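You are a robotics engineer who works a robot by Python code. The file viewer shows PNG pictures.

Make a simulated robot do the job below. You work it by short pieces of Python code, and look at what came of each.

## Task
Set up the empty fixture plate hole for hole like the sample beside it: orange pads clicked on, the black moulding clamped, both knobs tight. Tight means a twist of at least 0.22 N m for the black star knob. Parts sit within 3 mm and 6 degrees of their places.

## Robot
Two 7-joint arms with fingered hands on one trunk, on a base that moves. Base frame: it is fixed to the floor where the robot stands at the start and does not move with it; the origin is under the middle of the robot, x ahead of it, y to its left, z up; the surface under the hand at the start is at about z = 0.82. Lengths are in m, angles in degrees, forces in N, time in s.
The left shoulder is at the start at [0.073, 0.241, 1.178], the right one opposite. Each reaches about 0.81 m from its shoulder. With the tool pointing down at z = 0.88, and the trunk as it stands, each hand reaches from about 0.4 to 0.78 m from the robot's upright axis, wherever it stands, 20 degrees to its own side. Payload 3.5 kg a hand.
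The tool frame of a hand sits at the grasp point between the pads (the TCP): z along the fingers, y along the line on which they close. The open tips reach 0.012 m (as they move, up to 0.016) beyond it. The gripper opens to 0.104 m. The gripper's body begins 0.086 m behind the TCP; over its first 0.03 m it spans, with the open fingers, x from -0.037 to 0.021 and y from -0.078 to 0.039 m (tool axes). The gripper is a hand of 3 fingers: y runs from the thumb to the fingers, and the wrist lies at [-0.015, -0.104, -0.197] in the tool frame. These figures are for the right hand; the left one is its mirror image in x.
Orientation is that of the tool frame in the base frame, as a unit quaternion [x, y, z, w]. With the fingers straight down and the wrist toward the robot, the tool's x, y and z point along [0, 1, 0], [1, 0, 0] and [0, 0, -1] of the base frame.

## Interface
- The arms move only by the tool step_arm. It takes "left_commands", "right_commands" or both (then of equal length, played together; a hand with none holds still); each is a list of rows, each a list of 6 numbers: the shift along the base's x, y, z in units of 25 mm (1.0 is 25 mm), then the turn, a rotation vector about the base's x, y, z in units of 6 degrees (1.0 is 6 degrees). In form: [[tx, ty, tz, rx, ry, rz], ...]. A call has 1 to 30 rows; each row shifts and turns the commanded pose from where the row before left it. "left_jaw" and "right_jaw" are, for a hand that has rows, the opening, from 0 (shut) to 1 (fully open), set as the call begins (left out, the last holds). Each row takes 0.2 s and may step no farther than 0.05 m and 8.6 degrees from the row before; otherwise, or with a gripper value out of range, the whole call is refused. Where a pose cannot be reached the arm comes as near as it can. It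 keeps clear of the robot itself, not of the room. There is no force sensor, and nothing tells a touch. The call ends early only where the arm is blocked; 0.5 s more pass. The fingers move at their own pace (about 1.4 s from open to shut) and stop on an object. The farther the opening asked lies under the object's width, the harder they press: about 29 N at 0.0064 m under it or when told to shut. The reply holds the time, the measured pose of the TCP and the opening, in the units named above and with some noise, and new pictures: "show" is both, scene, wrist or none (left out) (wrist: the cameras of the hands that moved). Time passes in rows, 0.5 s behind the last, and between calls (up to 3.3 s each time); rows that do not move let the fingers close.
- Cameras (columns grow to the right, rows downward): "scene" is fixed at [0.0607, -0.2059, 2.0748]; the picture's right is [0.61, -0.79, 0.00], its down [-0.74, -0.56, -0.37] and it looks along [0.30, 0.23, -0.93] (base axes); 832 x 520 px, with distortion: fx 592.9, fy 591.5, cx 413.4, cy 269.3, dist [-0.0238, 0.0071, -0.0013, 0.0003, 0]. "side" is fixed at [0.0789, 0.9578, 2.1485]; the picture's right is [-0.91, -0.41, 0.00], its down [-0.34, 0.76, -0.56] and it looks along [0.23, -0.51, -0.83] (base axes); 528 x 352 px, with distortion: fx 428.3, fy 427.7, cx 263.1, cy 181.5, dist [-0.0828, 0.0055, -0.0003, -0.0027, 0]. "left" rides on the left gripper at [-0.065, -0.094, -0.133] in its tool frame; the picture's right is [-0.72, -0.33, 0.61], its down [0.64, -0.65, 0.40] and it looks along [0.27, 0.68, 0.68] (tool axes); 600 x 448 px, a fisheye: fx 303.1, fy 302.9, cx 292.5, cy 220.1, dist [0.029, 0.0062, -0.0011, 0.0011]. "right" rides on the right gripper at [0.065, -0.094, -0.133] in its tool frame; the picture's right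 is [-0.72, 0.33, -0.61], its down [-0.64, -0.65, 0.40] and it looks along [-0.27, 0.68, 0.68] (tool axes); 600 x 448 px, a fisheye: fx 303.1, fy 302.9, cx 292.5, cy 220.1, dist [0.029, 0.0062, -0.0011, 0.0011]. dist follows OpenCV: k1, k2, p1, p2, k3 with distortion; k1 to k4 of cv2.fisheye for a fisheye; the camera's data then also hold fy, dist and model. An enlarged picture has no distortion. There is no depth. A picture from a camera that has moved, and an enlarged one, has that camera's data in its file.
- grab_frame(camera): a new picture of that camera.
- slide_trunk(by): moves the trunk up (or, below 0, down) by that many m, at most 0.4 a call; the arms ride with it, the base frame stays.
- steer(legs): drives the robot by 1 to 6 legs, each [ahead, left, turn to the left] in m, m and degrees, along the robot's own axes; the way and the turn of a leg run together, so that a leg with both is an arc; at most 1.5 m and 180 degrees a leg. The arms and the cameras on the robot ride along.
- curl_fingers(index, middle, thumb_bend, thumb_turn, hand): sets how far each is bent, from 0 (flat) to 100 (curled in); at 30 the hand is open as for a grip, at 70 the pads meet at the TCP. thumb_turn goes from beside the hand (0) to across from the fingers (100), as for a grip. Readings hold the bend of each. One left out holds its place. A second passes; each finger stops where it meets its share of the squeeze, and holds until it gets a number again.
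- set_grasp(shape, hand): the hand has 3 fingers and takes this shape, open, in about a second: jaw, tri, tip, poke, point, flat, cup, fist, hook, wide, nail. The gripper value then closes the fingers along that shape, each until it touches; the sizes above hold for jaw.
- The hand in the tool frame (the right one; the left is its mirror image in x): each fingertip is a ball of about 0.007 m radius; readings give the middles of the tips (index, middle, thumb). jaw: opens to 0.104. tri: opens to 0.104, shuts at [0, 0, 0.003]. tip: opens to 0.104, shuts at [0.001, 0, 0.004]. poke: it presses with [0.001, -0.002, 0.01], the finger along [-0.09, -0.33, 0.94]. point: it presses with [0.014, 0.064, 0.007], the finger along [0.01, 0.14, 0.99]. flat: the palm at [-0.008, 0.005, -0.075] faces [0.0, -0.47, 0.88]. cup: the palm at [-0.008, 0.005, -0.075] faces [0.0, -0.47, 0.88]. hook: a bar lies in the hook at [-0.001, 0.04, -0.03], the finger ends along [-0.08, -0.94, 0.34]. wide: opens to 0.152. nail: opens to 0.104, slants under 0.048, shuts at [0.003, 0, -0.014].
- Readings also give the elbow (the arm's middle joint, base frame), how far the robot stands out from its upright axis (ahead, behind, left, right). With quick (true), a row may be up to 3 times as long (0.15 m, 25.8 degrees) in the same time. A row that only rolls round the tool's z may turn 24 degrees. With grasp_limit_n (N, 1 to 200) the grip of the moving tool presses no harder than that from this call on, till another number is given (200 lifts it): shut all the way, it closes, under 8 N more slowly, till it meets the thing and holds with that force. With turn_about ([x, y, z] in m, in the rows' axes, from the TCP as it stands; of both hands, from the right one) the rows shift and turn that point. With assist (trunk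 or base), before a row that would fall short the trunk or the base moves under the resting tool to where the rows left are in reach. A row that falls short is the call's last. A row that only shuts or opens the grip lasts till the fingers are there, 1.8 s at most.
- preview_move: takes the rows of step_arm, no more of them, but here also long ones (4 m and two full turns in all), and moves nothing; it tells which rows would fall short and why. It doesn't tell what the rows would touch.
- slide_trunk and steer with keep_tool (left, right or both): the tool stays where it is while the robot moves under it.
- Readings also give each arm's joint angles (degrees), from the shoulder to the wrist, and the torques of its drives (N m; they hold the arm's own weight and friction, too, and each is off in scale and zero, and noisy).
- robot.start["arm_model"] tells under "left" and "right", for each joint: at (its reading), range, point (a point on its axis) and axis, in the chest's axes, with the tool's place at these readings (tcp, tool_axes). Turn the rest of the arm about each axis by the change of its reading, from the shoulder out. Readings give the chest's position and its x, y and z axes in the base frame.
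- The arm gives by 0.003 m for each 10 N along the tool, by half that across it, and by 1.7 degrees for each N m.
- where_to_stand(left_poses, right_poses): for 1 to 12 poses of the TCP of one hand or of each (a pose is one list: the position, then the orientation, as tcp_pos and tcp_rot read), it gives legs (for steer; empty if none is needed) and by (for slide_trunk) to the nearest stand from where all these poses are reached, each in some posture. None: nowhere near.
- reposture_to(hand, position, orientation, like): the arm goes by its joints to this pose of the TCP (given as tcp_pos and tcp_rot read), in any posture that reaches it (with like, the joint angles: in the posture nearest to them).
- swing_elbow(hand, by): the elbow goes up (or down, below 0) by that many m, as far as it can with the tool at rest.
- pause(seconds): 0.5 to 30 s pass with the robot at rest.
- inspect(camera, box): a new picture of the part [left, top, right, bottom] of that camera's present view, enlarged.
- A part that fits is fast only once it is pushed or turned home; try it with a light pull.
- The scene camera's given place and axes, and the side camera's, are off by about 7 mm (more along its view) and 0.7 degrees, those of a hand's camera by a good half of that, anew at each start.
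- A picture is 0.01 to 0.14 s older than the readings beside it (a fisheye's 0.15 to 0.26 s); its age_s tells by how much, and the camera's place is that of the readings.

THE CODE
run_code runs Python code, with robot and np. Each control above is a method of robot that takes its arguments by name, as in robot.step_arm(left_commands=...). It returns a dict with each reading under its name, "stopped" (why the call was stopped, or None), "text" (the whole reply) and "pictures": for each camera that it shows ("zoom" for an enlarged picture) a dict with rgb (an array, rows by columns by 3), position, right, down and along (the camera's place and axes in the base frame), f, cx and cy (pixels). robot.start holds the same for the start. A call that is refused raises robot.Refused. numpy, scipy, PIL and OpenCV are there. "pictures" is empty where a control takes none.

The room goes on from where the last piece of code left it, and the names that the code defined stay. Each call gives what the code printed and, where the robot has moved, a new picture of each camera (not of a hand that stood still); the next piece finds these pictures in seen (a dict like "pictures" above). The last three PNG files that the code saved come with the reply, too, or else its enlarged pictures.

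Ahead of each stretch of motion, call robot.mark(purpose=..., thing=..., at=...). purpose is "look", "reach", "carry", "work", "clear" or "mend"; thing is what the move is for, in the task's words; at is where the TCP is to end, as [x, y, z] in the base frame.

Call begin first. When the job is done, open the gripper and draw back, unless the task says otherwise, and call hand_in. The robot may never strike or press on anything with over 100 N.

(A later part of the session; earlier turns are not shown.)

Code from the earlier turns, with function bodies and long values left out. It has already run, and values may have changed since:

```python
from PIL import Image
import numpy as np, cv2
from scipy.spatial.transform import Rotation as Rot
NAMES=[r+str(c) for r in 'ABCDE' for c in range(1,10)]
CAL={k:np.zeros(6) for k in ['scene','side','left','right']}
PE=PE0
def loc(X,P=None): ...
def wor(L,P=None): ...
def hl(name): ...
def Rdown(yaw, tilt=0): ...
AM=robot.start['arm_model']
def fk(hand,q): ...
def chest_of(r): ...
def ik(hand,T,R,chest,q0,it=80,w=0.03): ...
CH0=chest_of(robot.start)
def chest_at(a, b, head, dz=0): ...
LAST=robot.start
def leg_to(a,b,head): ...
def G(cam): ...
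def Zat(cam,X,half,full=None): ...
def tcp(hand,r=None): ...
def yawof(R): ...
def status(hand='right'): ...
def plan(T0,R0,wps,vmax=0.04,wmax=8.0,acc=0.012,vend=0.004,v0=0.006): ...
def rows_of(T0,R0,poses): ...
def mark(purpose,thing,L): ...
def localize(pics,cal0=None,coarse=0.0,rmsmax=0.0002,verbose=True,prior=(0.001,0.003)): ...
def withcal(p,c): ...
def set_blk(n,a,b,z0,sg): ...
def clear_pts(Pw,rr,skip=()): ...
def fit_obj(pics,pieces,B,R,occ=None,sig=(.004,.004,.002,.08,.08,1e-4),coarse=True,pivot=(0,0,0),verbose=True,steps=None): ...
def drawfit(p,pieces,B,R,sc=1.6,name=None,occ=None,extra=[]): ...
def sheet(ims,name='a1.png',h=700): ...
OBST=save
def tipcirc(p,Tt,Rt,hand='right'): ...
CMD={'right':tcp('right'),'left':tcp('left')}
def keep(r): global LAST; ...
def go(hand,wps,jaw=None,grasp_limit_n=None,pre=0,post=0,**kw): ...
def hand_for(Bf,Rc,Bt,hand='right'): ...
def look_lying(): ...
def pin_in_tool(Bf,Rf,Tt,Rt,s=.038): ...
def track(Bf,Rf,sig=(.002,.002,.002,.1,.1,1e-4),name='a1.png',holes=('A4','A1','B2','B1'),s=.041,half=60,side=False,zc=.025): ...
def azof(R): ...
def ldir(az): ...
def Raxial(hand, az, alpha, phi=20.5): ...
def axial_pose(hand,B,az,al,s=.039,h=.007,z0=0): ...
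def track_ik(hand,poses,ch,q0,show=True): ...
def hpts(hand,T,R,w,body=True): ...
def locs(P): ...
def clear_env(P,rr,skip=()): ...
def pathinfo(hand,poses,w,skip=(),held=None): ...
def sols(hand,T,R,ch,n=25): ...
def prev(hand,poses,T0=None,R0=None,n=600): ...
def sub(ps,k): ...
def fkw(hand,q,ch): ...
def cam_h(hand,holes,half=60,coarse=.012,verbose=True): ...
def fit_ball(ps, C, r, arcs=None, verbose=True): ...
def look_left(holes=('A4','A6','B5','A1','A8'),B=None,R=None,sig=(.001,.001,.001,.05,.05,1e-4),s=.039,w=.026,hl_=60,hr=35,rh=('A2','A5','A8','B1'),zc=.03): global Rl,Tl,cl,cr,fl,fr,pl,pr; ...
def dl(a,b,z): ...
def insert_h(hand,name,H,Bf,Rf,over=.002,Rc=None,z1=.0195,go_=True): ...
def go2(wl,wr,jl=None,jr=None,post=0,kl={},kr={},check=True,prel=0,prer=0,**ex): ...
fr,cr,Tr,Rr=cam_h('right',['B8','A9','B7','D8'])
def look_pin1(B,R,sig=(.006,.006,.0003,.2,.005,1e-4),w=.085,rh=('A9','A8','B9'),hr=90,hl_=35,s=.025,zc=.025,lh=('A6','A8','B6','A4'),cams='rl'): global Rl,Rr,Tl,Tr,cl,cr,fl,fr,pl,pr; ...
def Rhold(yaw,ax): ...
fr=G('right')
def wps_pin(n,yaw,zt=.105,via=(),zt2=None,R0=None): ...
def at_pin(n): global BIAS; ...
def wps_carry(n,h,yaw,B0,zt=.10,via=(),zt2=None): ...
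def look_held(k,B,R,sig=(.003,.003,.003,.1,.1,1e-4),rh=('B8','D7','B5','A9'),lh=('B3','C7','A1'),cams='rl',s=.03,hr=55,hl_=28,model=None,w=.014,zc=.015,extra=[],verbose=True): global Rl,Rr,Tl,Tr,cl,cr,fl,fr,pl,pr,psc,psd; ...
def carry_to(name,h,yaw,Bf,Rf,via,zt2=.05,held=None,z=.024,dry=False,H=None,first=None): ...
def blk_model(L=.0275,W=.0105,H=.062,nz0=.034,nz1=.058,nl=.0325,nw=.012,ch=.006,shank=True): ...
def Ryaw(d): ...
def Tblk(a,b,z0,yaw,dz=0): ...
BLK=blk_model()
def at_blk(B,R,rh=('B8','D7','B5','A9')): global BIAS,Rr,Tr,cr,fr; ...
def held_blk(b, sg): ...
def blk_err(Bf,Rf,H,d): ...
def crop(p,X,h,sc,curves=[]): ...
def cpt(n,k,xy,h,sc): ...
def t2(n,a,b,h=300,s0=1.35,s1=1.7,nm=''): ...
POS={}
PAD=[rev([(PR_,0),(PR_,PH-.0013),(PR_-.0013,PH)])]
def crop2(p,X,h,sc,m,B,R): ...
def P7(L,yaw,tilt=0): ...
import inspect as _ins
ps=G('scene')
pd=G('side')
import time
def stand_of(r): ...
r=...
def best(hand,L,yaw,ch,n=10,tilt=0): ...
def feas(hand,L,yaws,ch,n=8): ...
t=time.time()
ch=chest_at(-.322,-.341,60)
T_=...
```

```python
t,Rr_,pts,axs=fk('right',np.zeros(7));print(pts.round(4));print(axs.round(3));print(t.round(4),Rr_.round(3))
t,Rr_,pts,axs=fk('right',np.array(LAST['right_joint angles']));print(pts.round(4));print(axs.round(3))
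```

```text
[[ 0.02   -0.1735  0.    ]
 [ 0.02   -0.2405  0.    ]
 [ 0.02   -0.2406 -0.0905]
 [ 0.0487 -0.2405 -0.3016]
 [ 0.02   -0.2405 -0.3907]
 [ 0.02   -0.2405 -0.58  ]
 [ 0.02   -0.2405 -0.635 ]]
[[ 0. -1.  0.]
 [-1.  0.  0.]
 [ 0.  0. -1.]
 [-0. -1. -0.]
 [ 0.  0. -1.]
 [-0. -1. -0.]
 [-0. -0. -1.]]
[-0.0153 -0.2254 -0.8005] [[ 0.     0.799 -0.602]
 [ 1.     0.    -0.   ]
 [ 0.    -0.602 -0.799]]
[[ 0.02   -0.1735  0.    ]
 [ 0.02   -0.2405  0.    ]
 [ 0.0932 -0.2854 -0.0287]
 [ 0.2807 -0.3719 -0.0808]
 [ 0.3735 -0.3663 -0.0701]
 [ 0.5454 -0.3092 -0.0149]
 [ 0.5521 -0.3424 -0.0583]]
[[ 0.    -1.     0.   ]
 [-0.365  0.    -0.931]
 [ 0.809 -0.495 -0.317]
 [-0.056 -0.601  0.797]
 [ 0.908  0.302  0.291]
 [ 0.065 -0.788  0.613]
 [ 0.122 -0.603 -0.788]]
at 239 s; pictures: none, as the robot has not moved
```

```python
import warnings
ARM={}
for h in('right','left'):
    t0,R0_,p0,a0=fk(h,np.zeros(7));ARM[h]=dict(S=p0[1],u=p0[3]-p0[1],f=p0[5]-p0[3],R0=R0_,w=R0_.T@(p0[5]-t0),ax=a0.round(0),rg=np.array(AM[h]['range']))
print(ARM['left']['ax'].tolist())
PSI=np.radians(np.arange(0,360,4.))
def aik(hand,T,R,ch):
    """all solutions over swivel: q(n,7), margin, elbow world, wrist dist"""
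    A=ARM[hand];cp,cR=ch;Rc=cR.T@R.as_matrix();W=cR.T@(T-cp)+Rc@A['w'];v=W-A['S'];D=np.linalg.norm(v)
    qs=np.linspace(0,150,301);R4s=Rot.from_rotvec(np.radians(qs)[:,None]*A['ax'][3]);Ds=np.linalg.norm(A['u']+R4s.apply(A['f']),axis=1)
    j=Ds.argmax()
    if D>Ds[j] or D<Ds[-1]:return np.zeros((0,7)),np.zeros(0),np.zeros((0,3)),D
    q4=np.interp(-D,-Ds[j:],qs[j:]);R4=Rot.from_rotvec(np.radians(q4)*A['ax'][3]);v0=A['u']+R4.apply(A['f'])
    k=np.cross(v0,v);Rb=Rot.from_rotvec(k/np.linalg.norm(k)*np.arccos(np.clip(v0@v/np.linalg.norm(v0)/D,-1,1)))
    Rs=Rot.from_rotvec(PSI[:,None]*v/D)*Rb;Rw=(Rs*R4).inv()*Rot.from_matrix(Rc@A['R0'].T)
    with warnings.catch_warnings():
        warnings.simplefilter('ignore');e1=Rs.as_euler('YXZ',degrees=True);e2=Rw.as_euler('ZYZ',degrees=True)
    sg=np.array([A['ax'][0][1],A['ax'][1][0],A['ax'][2][2],1,A['ax'][4][2],A['ax'][5][1],A['ax'][6][2]])
    Q=[]
    for s in(e1,np.c_[e1[:,0]+180,180-e1[:,1],e1[:,2]+180]):
        for w in(e2,np.c_[e2[:,0]+180,-e2[:,1],e2[:,2]+180]):Q.append(np.c_[s,np.full(len(s),q4),w]*sg)
    Q=(np.concatenate(Q)+180)%360-180;E=np.tile((A['S']+Rs.apply(A['u']))@cR.T+cp,(4,1));Ec=np.tile(A['S']+Rs.apply(A['u']),(4,1))
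    m=np.minimum(Q-A['rg'][:,0],A['rg'][:,1]-Q).min(1)
    ok=(m>0)&(np.hypot(Ec[:,0],Ec[:,1])>.2)
    return Q[ok],m[ok],E[ok],D
def marg(hand,L,yaw,ch,zmin=.16,tilt=0,full=False):
    Q,m,E,D=aik(hand,wor(np.array(L)/1000),Rdown(yaw,tilt),ch)
    ok=E[:,2]-PE[2]>zmin
    if not ok.any():return (-1,None,None,D) if full else -1
    i=np.where(ok)[0][m[ok].argmax()]
    return (m[i],Q[i],loc(E[i]),D) if full else m[i]
Q,m,E,D=aik('right',*tcp('right'),chest_of(LAST));i=np.abs(Q-LAST['right_joint angles']).max(1).argmin();print(Q[i].round(1),D)
Q,m,E,D=aik('left',*tcp('left'),chest_of(LAST));i=np.abs(Q-LAST['left_joint angles']).max(1).argmin();print(Q[i].round(1),D)
def table(hand,ch,T_):
    for k,(L,ys) in T_.items():
        print('  ',k,' '.join('%d:%d(%d)'%(y,o[0],o[3]*1000) for y in ys for o in [marg(hand,L,y,ch,full=True)]))
t=time.time()
for st in [(-.322,-.341,60),(-.322,-.42,60),(-.322,-.2,60)]:
    print(st);table('right',chest_at(*st),T_)
print(time.time()-t)
```

```text
[[0.0, -1.0, 0.0], [1.0, 0.0, 0.0], [-0.0, -0.0, 1.0], [-0.0, -1.0, 0.0], [-0.0, 0.0, 1.0], [-0.0, -1.0, 0.0], [-0.0, 0.0, 1.0]]
[  68.2   29.7  -45.6   61.    16.2 -107.9   98.6] 0.5290881286171177
[ 14.3  61.7  26.6 107.5  93.5 -98.7 -35.1] 0.389895810326379
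(-0.322, -0.341, 60)
   blk2 90:32(375)
   pad3 -60:51(490) -30:43(475) 0:38(493) 30:45(536)
   pad2 0:-1(595) 30:-1(592) 60:-1(620)
   pad1 0:36(481) 30:50(455) 60:57(461) 90:69(496)
   C7 0:19(322) 30:8(274) 45:4(257) 60:2(247) 90:4(257) 135:19(322)
   C3 0:23(477) 45:35(409) 90:39(401) 135:56(461)
   B4 0:22(442) 45:30(371) 75:26(352) 90:27(355) 135:42(411)
   bar1 -47:32(518) 133:-1(616)
   bar2 -10:15(302) 170:33(496)
   C9 0:5(260) 180:24(343)
   C1 0:17(533) 180:-1(592)
   knob1 30:27(571) 60:38(556) 90:30(573)
   knob2 -20:51(544) 10:57(533) 40:45(554)
   C8 -60:22(369) -30:20(325) 0:8(273) 30:-1(222) 60:-1(195) 90:-1(208) 120:3(252) 150:15(306) 180:27(354)
   C2 -30:8(564) 0:19(510) 30:31(459) 60:42(429) 90:48(431) 120:52(465) 150:45(517) 180:28(570)
(-0.322, -0.42, 60)
   blk2 90:51(444)
   pad3 -60:46(474) -30:46(451) 0:40(461) 30:44(498)
   pad2 0:-1(636) 30:-1(627) 60:-1(650)
   pad1 0:41(546) 30:52(516) 60:64(516) 90:49(546)
   C7 0:23(398) 30:26(349) 45:21(331) 60:19(321) 90:20(326) 135:36(388)
   C3 0:13(555) 45:33(486) 90:44(476) 135:39(533)
   B4 0:16(519) 45:32(447) 75:43(428) 90:47(431) 135:46(484)
   bar1 -47:33(563) 133:-1(638)
   bar2 -10:19(319) 170:31(505)
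   C9 0:21(336) 180:41(409)
   C1 0:-1(611) 180:-1(667)
   knob1 30:-1(644) 60:-1(627) 90:-1(641)
   knob2 -20:30(572) 10:45(554) 40:34(568)
   C8 -60:20(447) -30:22(404) 0:23(350) 30:14(300) 60:8(271) 90:9(278) 120:18(318) 150:31(372) 180:45(422)
   C2 -30:-1(642) 0:-1(588) 30:20(538) 60:31(507) 90:37(508) 120:35(541) 150:-1(592) 180:-1(645)
(-0.322, -0.2, 60)
   blk2 90:6(266)
   pad3 -60:48(546) -30:50(545) 0:29(574) 30:-1(622)
   pad2 0:51(543) 30:45(553) 60:-1(590)
   pad1 0:33(379) 30:30(365) 60:35(385) 90:47(428)
   C7 0:-1(193) 30:-1(151) 45:-1(138) 60:-1(134) 90:-1(156) 135:-1(225)
   C3 0:21(341) 45:8(275) 90:8(273) 135:23(337)
   B4 0:16(308) 45:0(238) 75:-1(220) 90:-1(226) 135:11(286)
   bar1 -47:33(461) 133:-1(602)
   bar2 -10:19(321) 170:39(509)
   C9 0:-1(134) 180:1(243)
   C1 0:24(394) 180:47(462)
   knob1 30:41(444) 60:49(435) 90:56(459)
   knob2 -20:62(519) 10:61(522) 40:44(556)
   C8 -60:-1(230) -30:-1(188) 0:-1(138) 30:-1(91) 60:-1(78) 90:-1(114) 120:-1(165) 150:-1(212) 180:2(248)
   C2 -30:20(423) 0:24(370) 30:19(320) 60:12(290) 90:13(297) 120:23(336) 150:36(389) 180:46(440)
0.13037753105163574
at 239 s; pictures: none, as the robot has not moved
```

```python
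OBST.pop('blk2',None)
T0,R0=CMD['right'];L0=loc(T0);print(L0,yawof(R0))
wps=[(T0+[0,0,.018],R0,0.004,0.007),(T0+[0,0,.075],R0,0.04),(wor([.05,-.30,.16]),Rdown(-35),0.06),(wor([.018,-.141,.165]),Rdown(30),0)]
kw=dict(v0=.003,wmax=8.3)
ps=plan(T0,R0,wps,**kw);print(len(ps));hb=held_blk(np.array([-.0031,-.0006,.0501]),+1)
pathinfo('right',ps,.052,held=hb)
r=robot.preview_move(right_commands=rows_of(T0,R0,ps));print(r['text'])
if r['text'].startswith('every row'):
    mark('carry','white block',[.08,.02,.05]);go('right',wps,**kw);status('right');print(loc(np.array(LAST['right_elbow'])))
```

```text
[ 0.0567 -0.4147  0.0485] -89.99999999999999
21
parts [190, 193, 197, 208, 211, 198, 186, 174, 163, 153, 143, 133, 122, 112, 103, 96, 91, 88, 84, 81, 79] studC8
env [45, 51, 62, 83, 112, 121, 126, 132, 137, 142, 147, 150, 151, 152, 152, 152, 152, 152, 153, 153, 153] rack:36
held [-10, -3, 8, 29, 58, 67, 72, 78, 83, 88, 93, 95, 97, 88, 72, 58, 45, 36, 33, 33, 33] rack:9
every row is in reach
right fingertips at the last pose, as now bent (base frame): [[0.339, -0.051, 1.0], [0.35, -0.064, 0.999], [0.293, -0.099, 0.999]]
right loc [  19.6 -141.   163.4] yaw 29.9 lean [ 0.09 -0.07] w 0.0512 bend [49.0, 48.0, 59.0, 100.0] 
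   q [72.0, 34.3, -48.6, 100.9, 57.0, -83.4, 21.1] tau [14.06, 0.09, 3.72, 2.32, -0.08, 0.42, -0.1] 
   tips [[6.7, 34.3, 3.9], [-11.5, 34.3, 4.6], [1.4, -32.4, 4.7]] t 243.4
[-0.2343 -0.3916  0.2392]
at 243 s; pictures: scene, right, side
```

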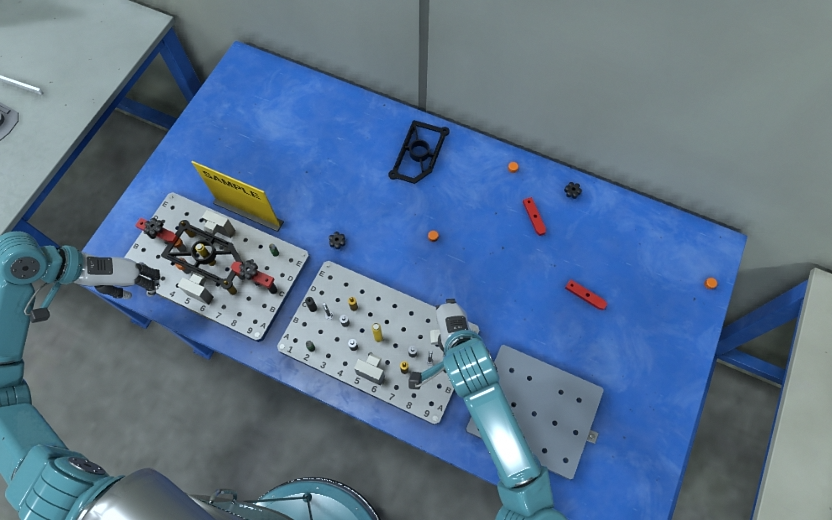

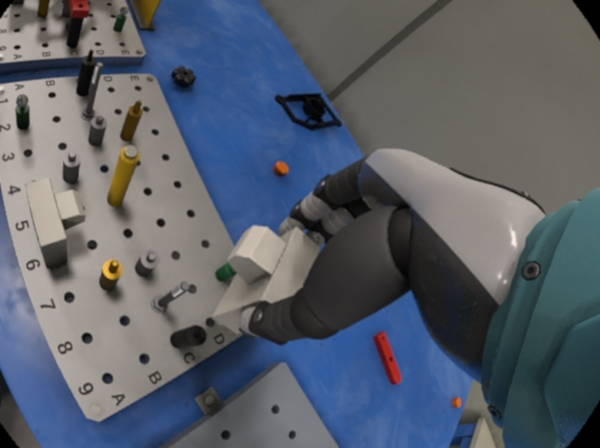

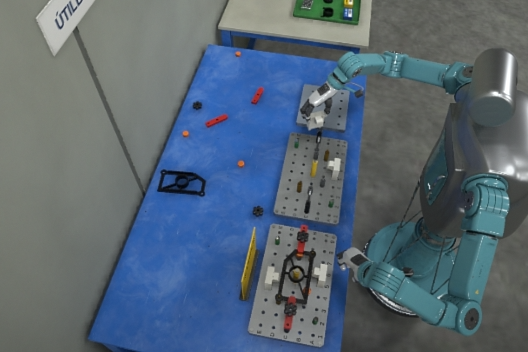

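```python
def base_loc():
    x,y,h=LAST['robot x, y, heading'];L=loc(np.array([x,y,0]));return round(L[0]*1000),round(L[1]*1000),round(h-np.degrees(PE[3]),1)
def drive(a,b,head,**k):
    leg=leg_to(a,b,head);print('leg',np.round(leg,3));r=keep(robot.steer(legs=[leg],**k))
    CMD['right']=tcp('right');CMD['left']=tcp('left');print('base',base_loc(),r['text'][:200].replace('\n',' | '))
drive(-.322,-.40,60);status('right');status('left');print(loc(np.array(LAST['right_elbow'])))
```

```text
leg [-0.004 -0.478 59.867]
base (-327, -397, np.float64(59.8)) clock: 246.5 | left_tcp_pos: [-0.2492, 0.1076, 1.0099] | left_tcp_rot: [0.56, 0.828, -0.002, 0.001] | left_gripper_width: 0.0265 | left_shape: jaw | left_bend: [59.0, 59.0, 60.0, 100.0] | left_fingertips: [[-0.00
right loc [ 83.7  20.  163.6] yaw 89.5 lean [-0.11  0.01] w 0.0511 bend [49.0, 48.0, 59.0, 100.0] 
   q [72.0, 34.3, -48.5, 101.0, 56.9, -83.4, 21.3] tau [13.43, 0.56, 3.59, 1.97, -0.11, 0.49, -0.15] 
   tips [[6.7, 34.3, 3.9], [-11.5, 34.3, 4.6], [0.7, -30.6, 4.9]] t 246.5
left loc [-495.   162.8  169.7] yaw 9.4 lean [-0.09 -0.24] w 0.0265 bend [59.0, 59.0, 60.0, 100.0] 
   q [13.8, 61.6, 26.8, 107.8, 93.3, -98.3, -35.1] tau [6.91, 11.37, 4.71, 0.89, 0.44, 0.45, 0.05] 
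   tips [[-6.2, 20.6, 4.2], [11.0, 22.5, 3.5], [-0.3, -21.9, 3.0]] t 246.5
[ 0.1733 -0.3283  0.2395]
at 246 s; pictures: scene, right, left, side
```

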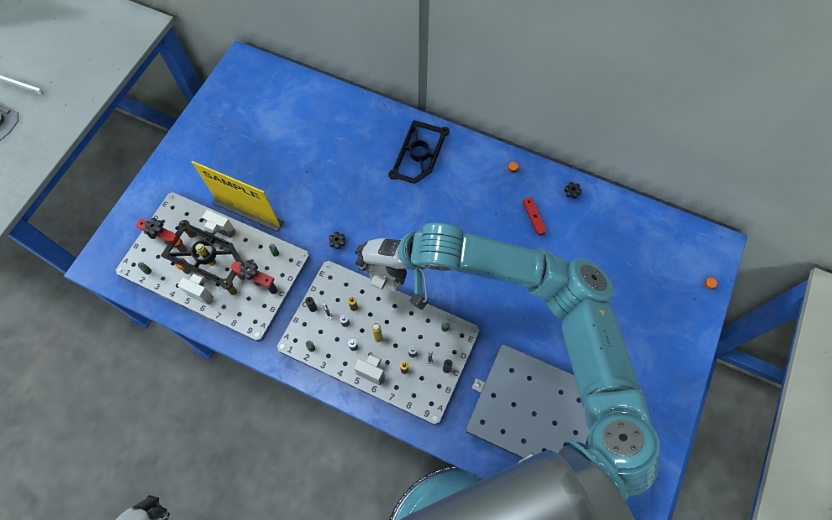

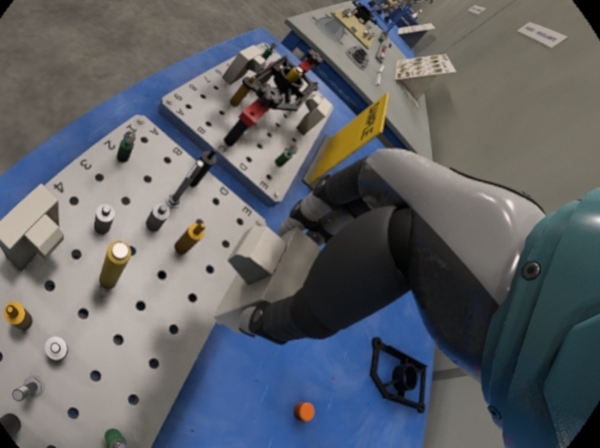

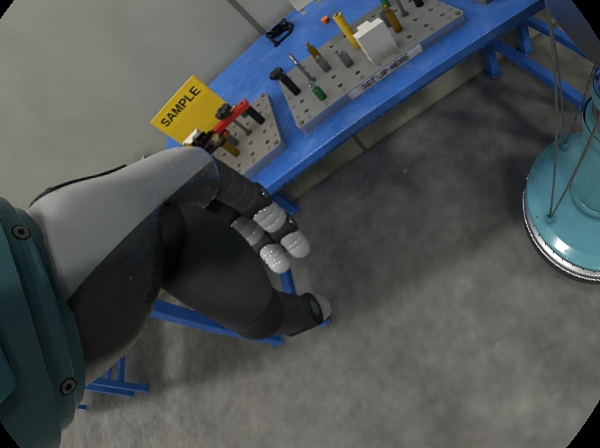

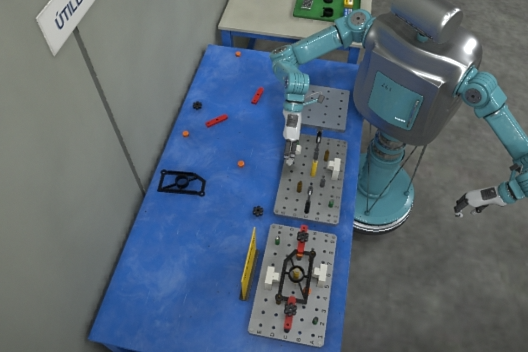

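```python
T,R=tcp('right');B=T+R.apply([-.0031,-.0006,.0501])
Bf,Rf=look_held('b',B,Ryaw(180),sig=(.002,.002,.002,.04,.04,.04),model=BLK,w=.052,s=.046,zc=.02,hr=95,rh=('D5','D6','C4','E7','B5'),cams='rsc')
blk_err(Bf,Rf,np.array([.08,.02,0]),180)
```

```text
right holes 34 rms mm 0.675 dcal [ 0.3   1.73 -0.97] [ 0.11 -0.04  0.03]
fit [(201, 0.7, 0.02), (66, 0.28, -0.37), (69, 0.16, -0.66)]
base [ 87.2  20.8 111.7] lean [0.2 0.3] axis at tips [-2.1  2.1  3.8] base in tool [-2.1  1.8 51.6] true-cmd [ 1.6 -1.1 -0.3]
base-target [  7.2   0.8 111.7] rot [-0.31  0.14 -1.19]
at 246 s; pictures: a1.png
```

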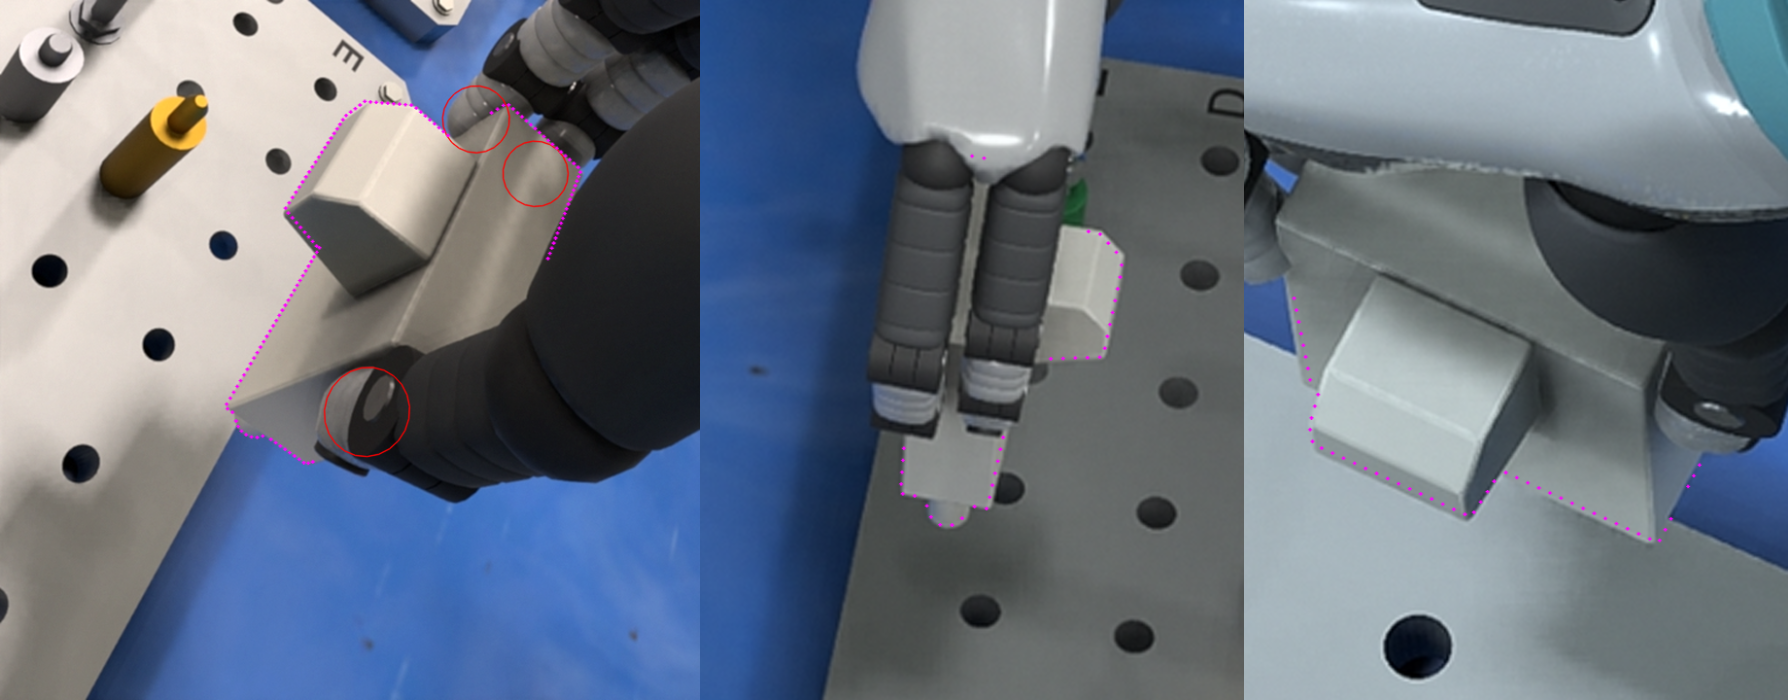

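```python
USED={'C3','C7','B4','E8','A2','C5','B7','D3','C1','C9','A5','A6','C2','C8'}
ALLN=list(NAMES);src=_ins.getsource(localize).replace('NAMES','[n for n in ALLN if n not in USED]');exec(src)
T,R=tcp('right');B=T+R.apply([-.0031,-.0006,.0501])
Bf,Rf=look_held('b',B,Ryaw(180),sig=(.002,.002,.002,.04,.04,.04),model=BLK,w=.052,s=.046,zc=.02,hr=95,hl_=25,rh=('D5','D6','C4','E7','B5'),lh=('B3','D4','A8'),cams='rlsc')
blk_err(Bf,Rf,np.array([.08,.02,0]),180)
Ta,Ra=hand_for(Bf,Ryaw(180)*Rf.inv(),wor([.08,.02,.022]))
wps=[(Ta+[0,0,.04],Ra,.02),(Ta,Ra,0)];ps=plan(*CMD['right'],wps);pathinfo('right',ps,.052,held=hb)
if prev('right',ps):
    go('right',wps,post=2);status('right')
    Bf,Rf=look_held('b',wor([.08,.02,.022]),Ryaw(180),sig=(.002,.002,.002,.04,.04,.04),model=BLK,w=.052,s=.046,zc=.02,hr=95,hl_=25,rh=('D5','D6','C4','E7','D4'),lh=('B3','D4','A8'),cams='rlsc')
    blk_err(Bf,Rf,np.array([.08,.02,0]),180)
```

```text
right holes 32 rms mm 0.033 dcal [ 0.3   1.46 -0.98] [ 0.07 -0.04  0.  ]
left holes 20 rms mm 0.050 dcal [ 0.93 -1.81 -1.  ] [-0.23 -0.    0.03]
fit [(203, 0.52, 0.02), (212, 0.63, -0.11), (64, 0.34, -0.34), (75, 0.18, -0.68)]
base [ 87.   20.9 112.4] lean [ 0.3 -0.1] axis at tips [-2.   1.8  3.8] base in tool [-1.9  1.9 50.9] true-cmd [ 1.6 -1.  -0.2]
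base-target [  7.    0.9 112.4] rot [ 0.05  0.3  -0.78]
parts [89, 69, 45, 34, 30] gold2
env [141, 119, 90, 70, 61] plate:36
held [59, 49, 36, 16, 7] plate:10
every row is in reach
right loc [76.9 18.  73.3] yaw 90.4 lean [0.35 0.08] w 0.051 bend [49.0, 48.0, 59.0, 100.0] 
   q [61.7, 34.8, -52.0, 100.6, 49.3, -73.2, 20.1] tau [13.15, 0.94, 3.55, 2.98, -0.16, 0.49, -0.11] 
   tips [[6.7, 34.3, 3.9], [-11.5, 34.3, 4.6], [0.7, -30.6, 4.9]] t 248.5
right holes 15 rms mm 0.032 dcal [0.71 1.7  1.93] [0.   0.02 0.04]
left holes 20 rms mm 0.090 dcal [ 0.88 -0.26 -0.05] [-0.22  0.17  0.13]
fit [(210, 0.5, -0.03), (283, 0.45, 0.01), (55, 0.09, -0.52), (79, 0.3, -0.47)]
base [80.3 21.  21.3] lean [ 0.  -0.8] axis at tips [-2.   1.4  3.8] base in tool [-1.8  2.  51.2] true-cmd [ 1.8 -0.3 -0.7]
base-target [ 0.3  1.  21.3] rot [0.75 0.19 0.4 ]
at 249 s; pictures: scene, right, side, a1.png
```

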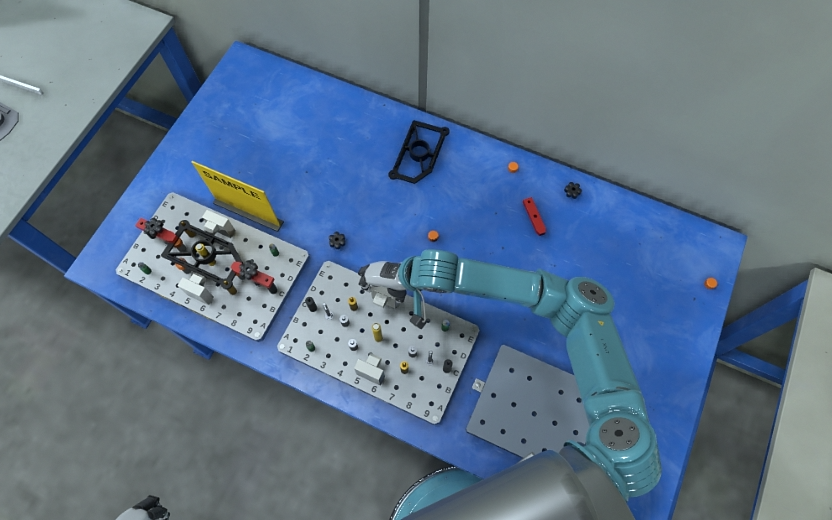

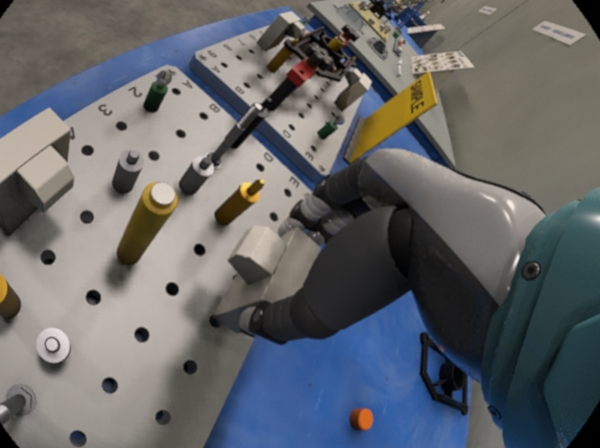

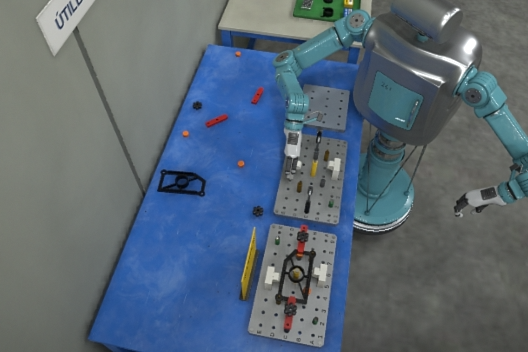

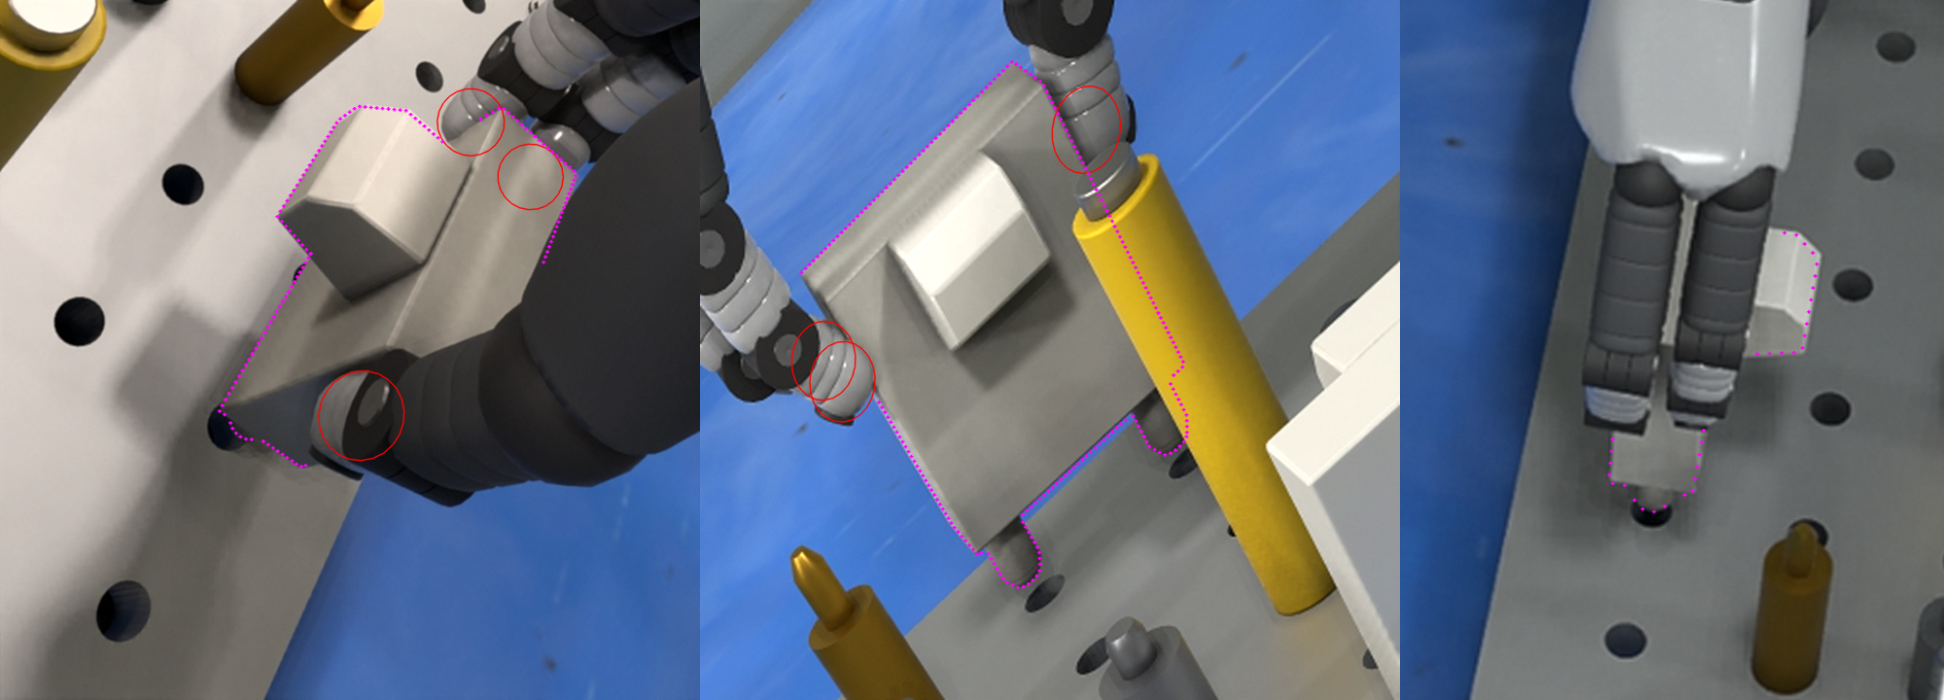

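```python
Rc=Rot.from_rotvec((Ryaw(180)*Rf.inv()).as_rotvec()*.7)
insert_h('right','white block',wor([.08,.02,0]),Bf,Rf,Rc=Rc)
Bf,Rf=look_held('b',wor([.08,.02,.0]),Ryaw(180),sig=(.002,.002,.003,.04,.04,.04),model=BLK[:2],w=.052,s=.046,zc=.025,hr=95,hl_=25,rh=('D5','D6','C4','E7','D4'),lh=('B3','D4','A8'),cams='rlsc')
blk_err(Bf,Rf,np.array([.08,.02,0]),180)
```

```text
parts [37, 35, 34, 31, 29] gold2
env [57, 54, 49, 43, 38] plate:18
every row is in reach
right loc [77.2 18.6 51. ] yaw 89.8 lean [ 0.08 -0.35] w 0.051 bend [49.0, 48.0, 59.0, 100.0] 
   q [59.6, 34.5, -52.7, 99.2, 47.7, -71.1, 20.1] tau [12.15, -0.03, 3.16, 2.47, 0.26, 0.1, -0.18] 
   tips [[5.3, 35.1, 4.4], [-11.0, 34.4, 4.9], [0.7, -30.6, 4.9]] t 249.8
right holes 13 rms mm 0.025 dcal [ 1.83 -0.48 -2.89] [0.05 0.05 0.03]
left holes 18 rms mm 0.089 dcal [ 0.71 -0.11  0.14] [-0.22  0.18  0.12]
fit [(170, 0.51, -0.01), (170, 0.35, 0.04), (52, 0.26, 0.15), (81, 0.5, 0.07)]
base [79.3 20.   0.4] lean [-0.1 -0.4] axis at tips [-2.6  2.3  3.8] base in tool [-2.7  3.1 53.5] true-cmd [ 0.5 -1.3  4. ]
base-target [-0.7  0.   0.4] rot [ 0.45  0.05 -0.27]
at 250 s; pictures: scene, right, side, a1.png
```

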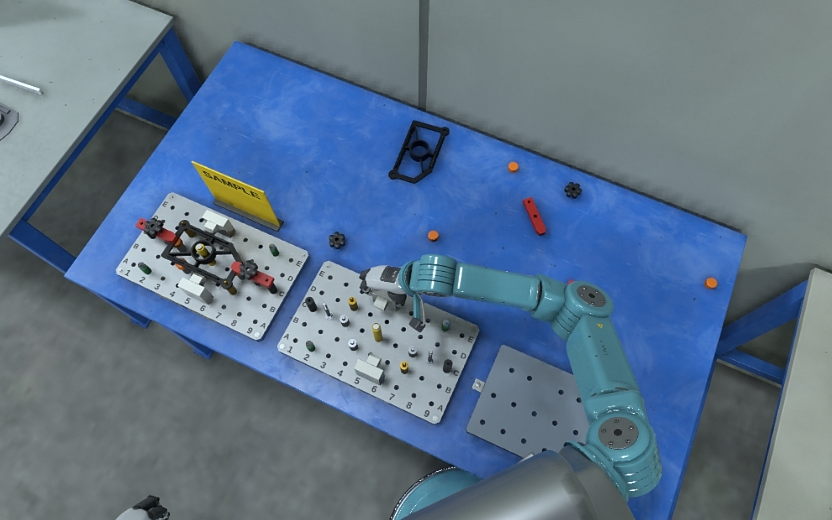

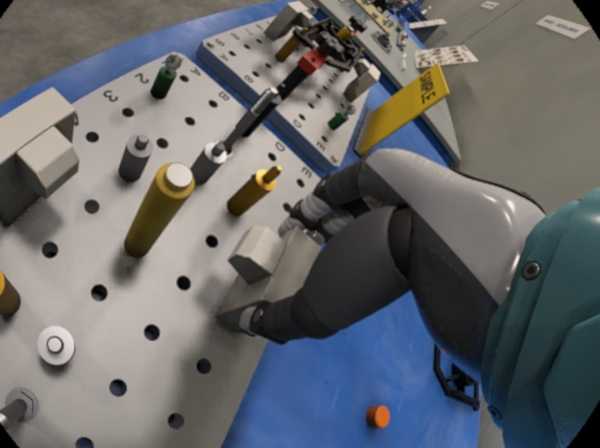

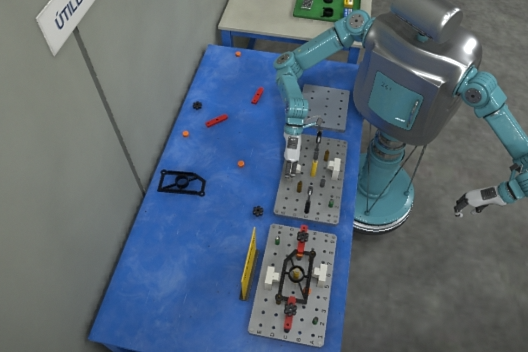

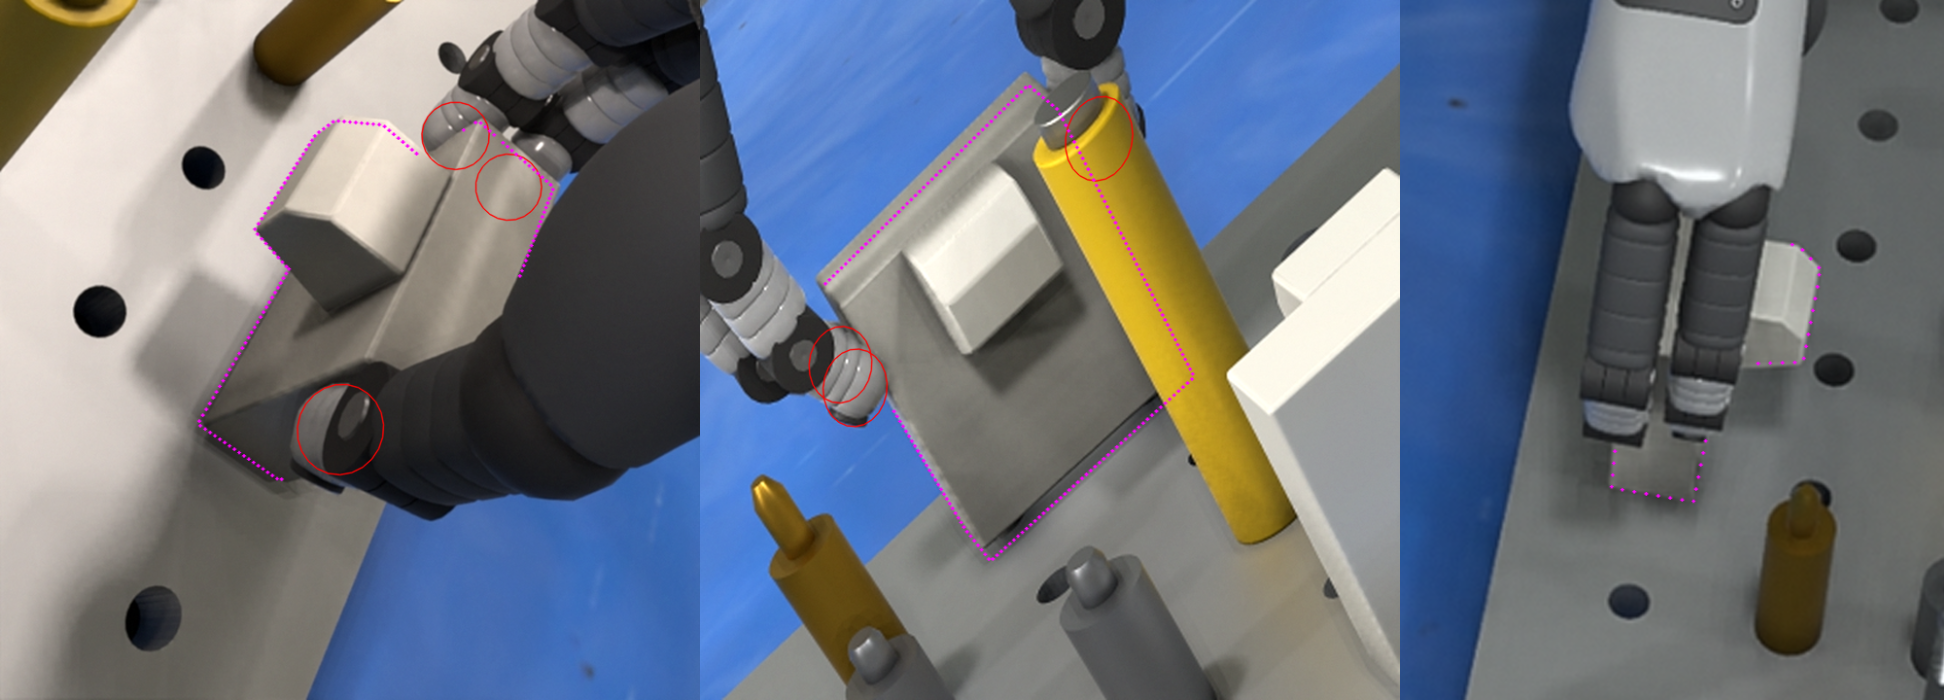

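```python
Bf,Rf=look_held('b',wor([.08,.02,.0]),Ryaw(180),sig=(.002,.002,.003,.04,.04,.04),model=BLK[:2],w=.052,s=.046,zc=.025,hr=95,hl_=25,rh=('D5','D6','C4','E7','D4'),lh=('B3','D4','A8'),cams='rlsc')
blk_err(Bf,Rf,np.array([.08,.02,0]),180);print(loc(CMD['right'][0]))
```

```text
right holes 13 rms mm 0.025 dcal [ 1.82 -0.49 -2.9 ] [0.05 0.06 0.02]
left holes 18 rms mm 0.087 dcal [ 0.73 -0.11  0.13] [-0.22  0.18  0.12]
fit [(149, 0.62, -0.0), (169, 0.35, -0.05), (53, 0.25, 0.15), (79, 0.43, -0.01)]
base [79.6 19.9 -0.5] lean [-0.1  0.2] axis at tips [-2.8  2.7  3.8] base in tool [-2.9  2.9 54.4] true-cmd [ 0.5 -1.3  4. ]
base-target [-0.4 -0.1 -0.5] rot [-0.16 -0.14 -0.57]
[0.0762 0.0187 0.0499]
at 250 s; pictures: a1.png
```

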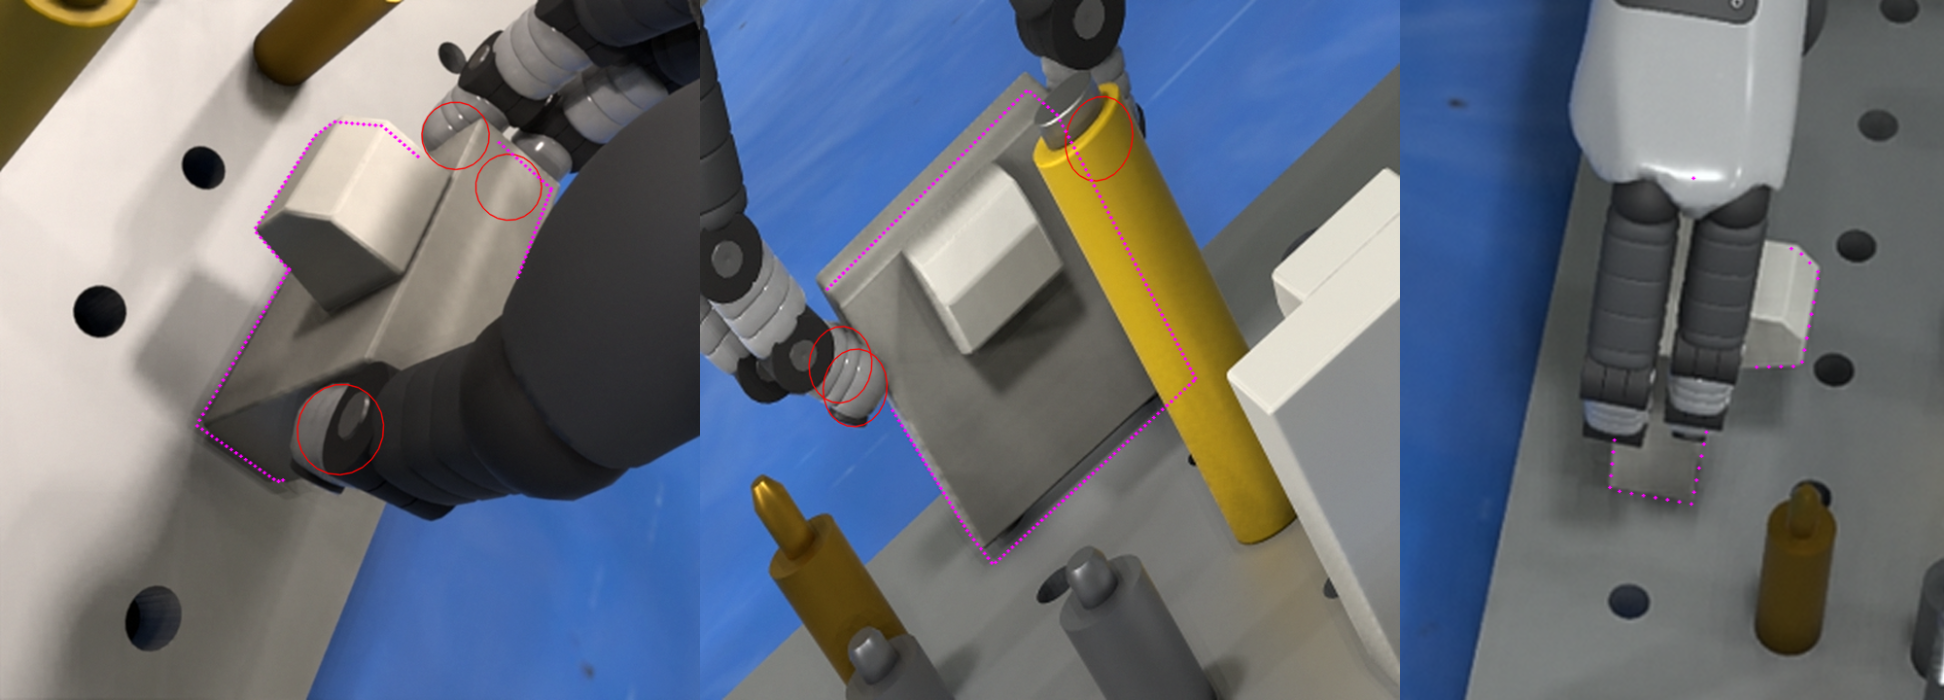

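```python
set_blk('blkE',.08,.02,0,-1);USED|={'E4','E5'}
print([np.unique(np.c_[np.hypot(p[:,0],p[:,1]),p[:,2]].round(4),axis=0).tolist() for p in PAD]);print(POS)
Bp=wor([.2758,-.0054,-.02])
p1=withcal(Zat('right',Bp+[0,0,.006],25,fr),cr);p2=withcal(Zat('scene',Bp+[0,0,.006],40),CAL['scene']);p3=withcal(Zat('side',Bp+[0,0,.006],30),CAL['side'])
Bq,Rq,_=fit_obj([p1,p2,p3],PAD,Bp,Rot.identity(),None,sig=(.003,.003,.002,1e-4,1e-4,1e-4));print(loc(Bq)*1000)
sheet([drawfit(p,PAD,Bq,Rq,1.2) for p in(p1,p2,p3)],'a1.png',h=560)
for h,nm in(('C7','grey2'),('B4','grey1'),('C3','grey3')):
    o=[]
    for y in range(0,150,15):
        R=Rdown(y);T=wor(hl(h)+[0,0,.044])-R.apply([-.002,.003,0]);c=clear_pts(*hpts('right',T,R,.032),(nm,));o.append('%d:%d'%(y,c[0]*1000))
    print(h,' '.join(o))
```

```text
[[[0.0107, 0.013], [0.012, 0.0], [0.012, 0.0117]]]
{'pad1': (array([0.5396, 0.1098, 0.8203]), Rotation.from_matrix(array([[ 1., -0., -0.],
                            [ 0.,  1., -0.],
                            [ 0.,  0.,  1.]]))), 'pad2': (array([0.8064, 0.0652, 0.8208]), Rotation.from_matrix(array([[ 1.,  0., -0.],
                            [-0.,  1.,  0.],
                            [ 0., -0.,  1.]]))), 'pad3': (array([ 0.8247, -0.4594,  0.8203]), Rotation.from_matrix(array([[ 1., -0., -0.],
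                            [ 0.,  1.,  0.],
                            [ 0., -0.,  1.]])))}
fit [(175, 0.7, -0.08), (118, 1.0, -0.02), (63, 0.78, 0.08)]
[275.6812  -5.3843 -19.6707]
C7 0:-10 15:-6 30:1 45:8 60:7 75:-2 90:-10 105:-6 120:3 135:4
B4 0:9 15:14 30:5 45:-2 60:-1 75:2 90:1 105:8 120:4 135:0
C3 0:-2 15:-9 30:-3 45:3 60:-5 75:-10 90:-2 105:-9 120:-3 135:5
at 250 s; pictures: none, as the robot has not moved
```

```python
BIAS=dl(.0015,-.0003,-.0007)
def jw(w): return w/.104
def elb(): return (loc(np.array(LAST['right_elbow']))*1000).round()
OP=np.array([-.002,.002,0]);ZP=-.0072
def Tpick(L,yaw,z,o=OP): return wor([L[0],L[1],z])-Rdown(yaw).apply(o)-BIAS
T0,R0=CMD['right']
w1=[(T0+[0,0,.035],R0,.015),(T0+dl(.015,0,.055),R0,0)];k1=dict(vend=.02)
Tg=Tpick([.2757,-.0054],70,ZP);Rg=Rdown(70)
w2=[(wor([.2,0,.10]),Rdown(78),.05),(Tg+[0,0,.04],Rg,.025),(Tg,Rg,0,.015)];k2=dict(v0=.02)
p1_=plan(T0,R0,w1,**k1);p2_=plan(*p1_[-1],w2,**k2);pathinfo('right',p1_,.068);pathinfo('right',p2_,.05)
if prev('right',p1_+p2_):
    mark('clear','white block',loc(w1[-1][0]));go('right',w1,jaw=jw(.067),pre=2,**k1)
    mark('reach','orange pad',loc(Tg));go('right',w2,jaw=jw(.040),grasp_limit_n=16,post=2,**k2);status('right');print(elb())
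    fr,cr,Tr,Rr=cam_h('right',('E5','E3','D4','E7'))
    print('true',(loc(Tr)*1000).round(1),'true-cmd',((loc(Tr)-loc(CMD['right'][0]))*1000).round(1),'pad in tool',(Rr.inv().apply(Bq-Tr)*1000).round(1))
    p=withcal(Zat('right',Tr+Rr.apply([0,0,.005]),70,fr),cr);drawfit(p,PAD,Bq,Rq,1.2,'a1.png',None,tipcirc(p,Tr,Rr))
```

```text
parts [4, 13, 33] blkE
env [49, 72, 93] plate:18
parts [35, 58, 86, 113, 137, 131, 120, 111, 106] blkE
env [92, 95, 104, 90, 66, 44, 24, 10, 2] table:36
every row is in reach
right loc [271.1  -8.4  -5.7] yaw 69.9 lean [0. 0.] w 0.0393 bend [55.0, 54.0, 56.0, 100.0] 
   q [57.2, 40.5, -46.6, 73.0, 50.3, -56.4, 11.4] tau [13.42, 3.54, 3.09, 2.91, 0.05, 0.41, -0.1] 
   tips [[6.1, 27.2, 4.3], [-10.5, 27.5, 4.2], [0.1, -28.3, 2.9]] t 253.8
[ 174. -378.  192.]
right holes 9 rms mm 0.016 dcal [ 0.32  0.81 -0.53] [-0.05 -0.14 -0.15]
true [271.9  -8.4  -6.7] true-cmd [ 0.3 -2.1 -0.2] pad in tool [-2.5  4.1 12.9]
at 254 s; pictures: scene, right, side, a1.png
```

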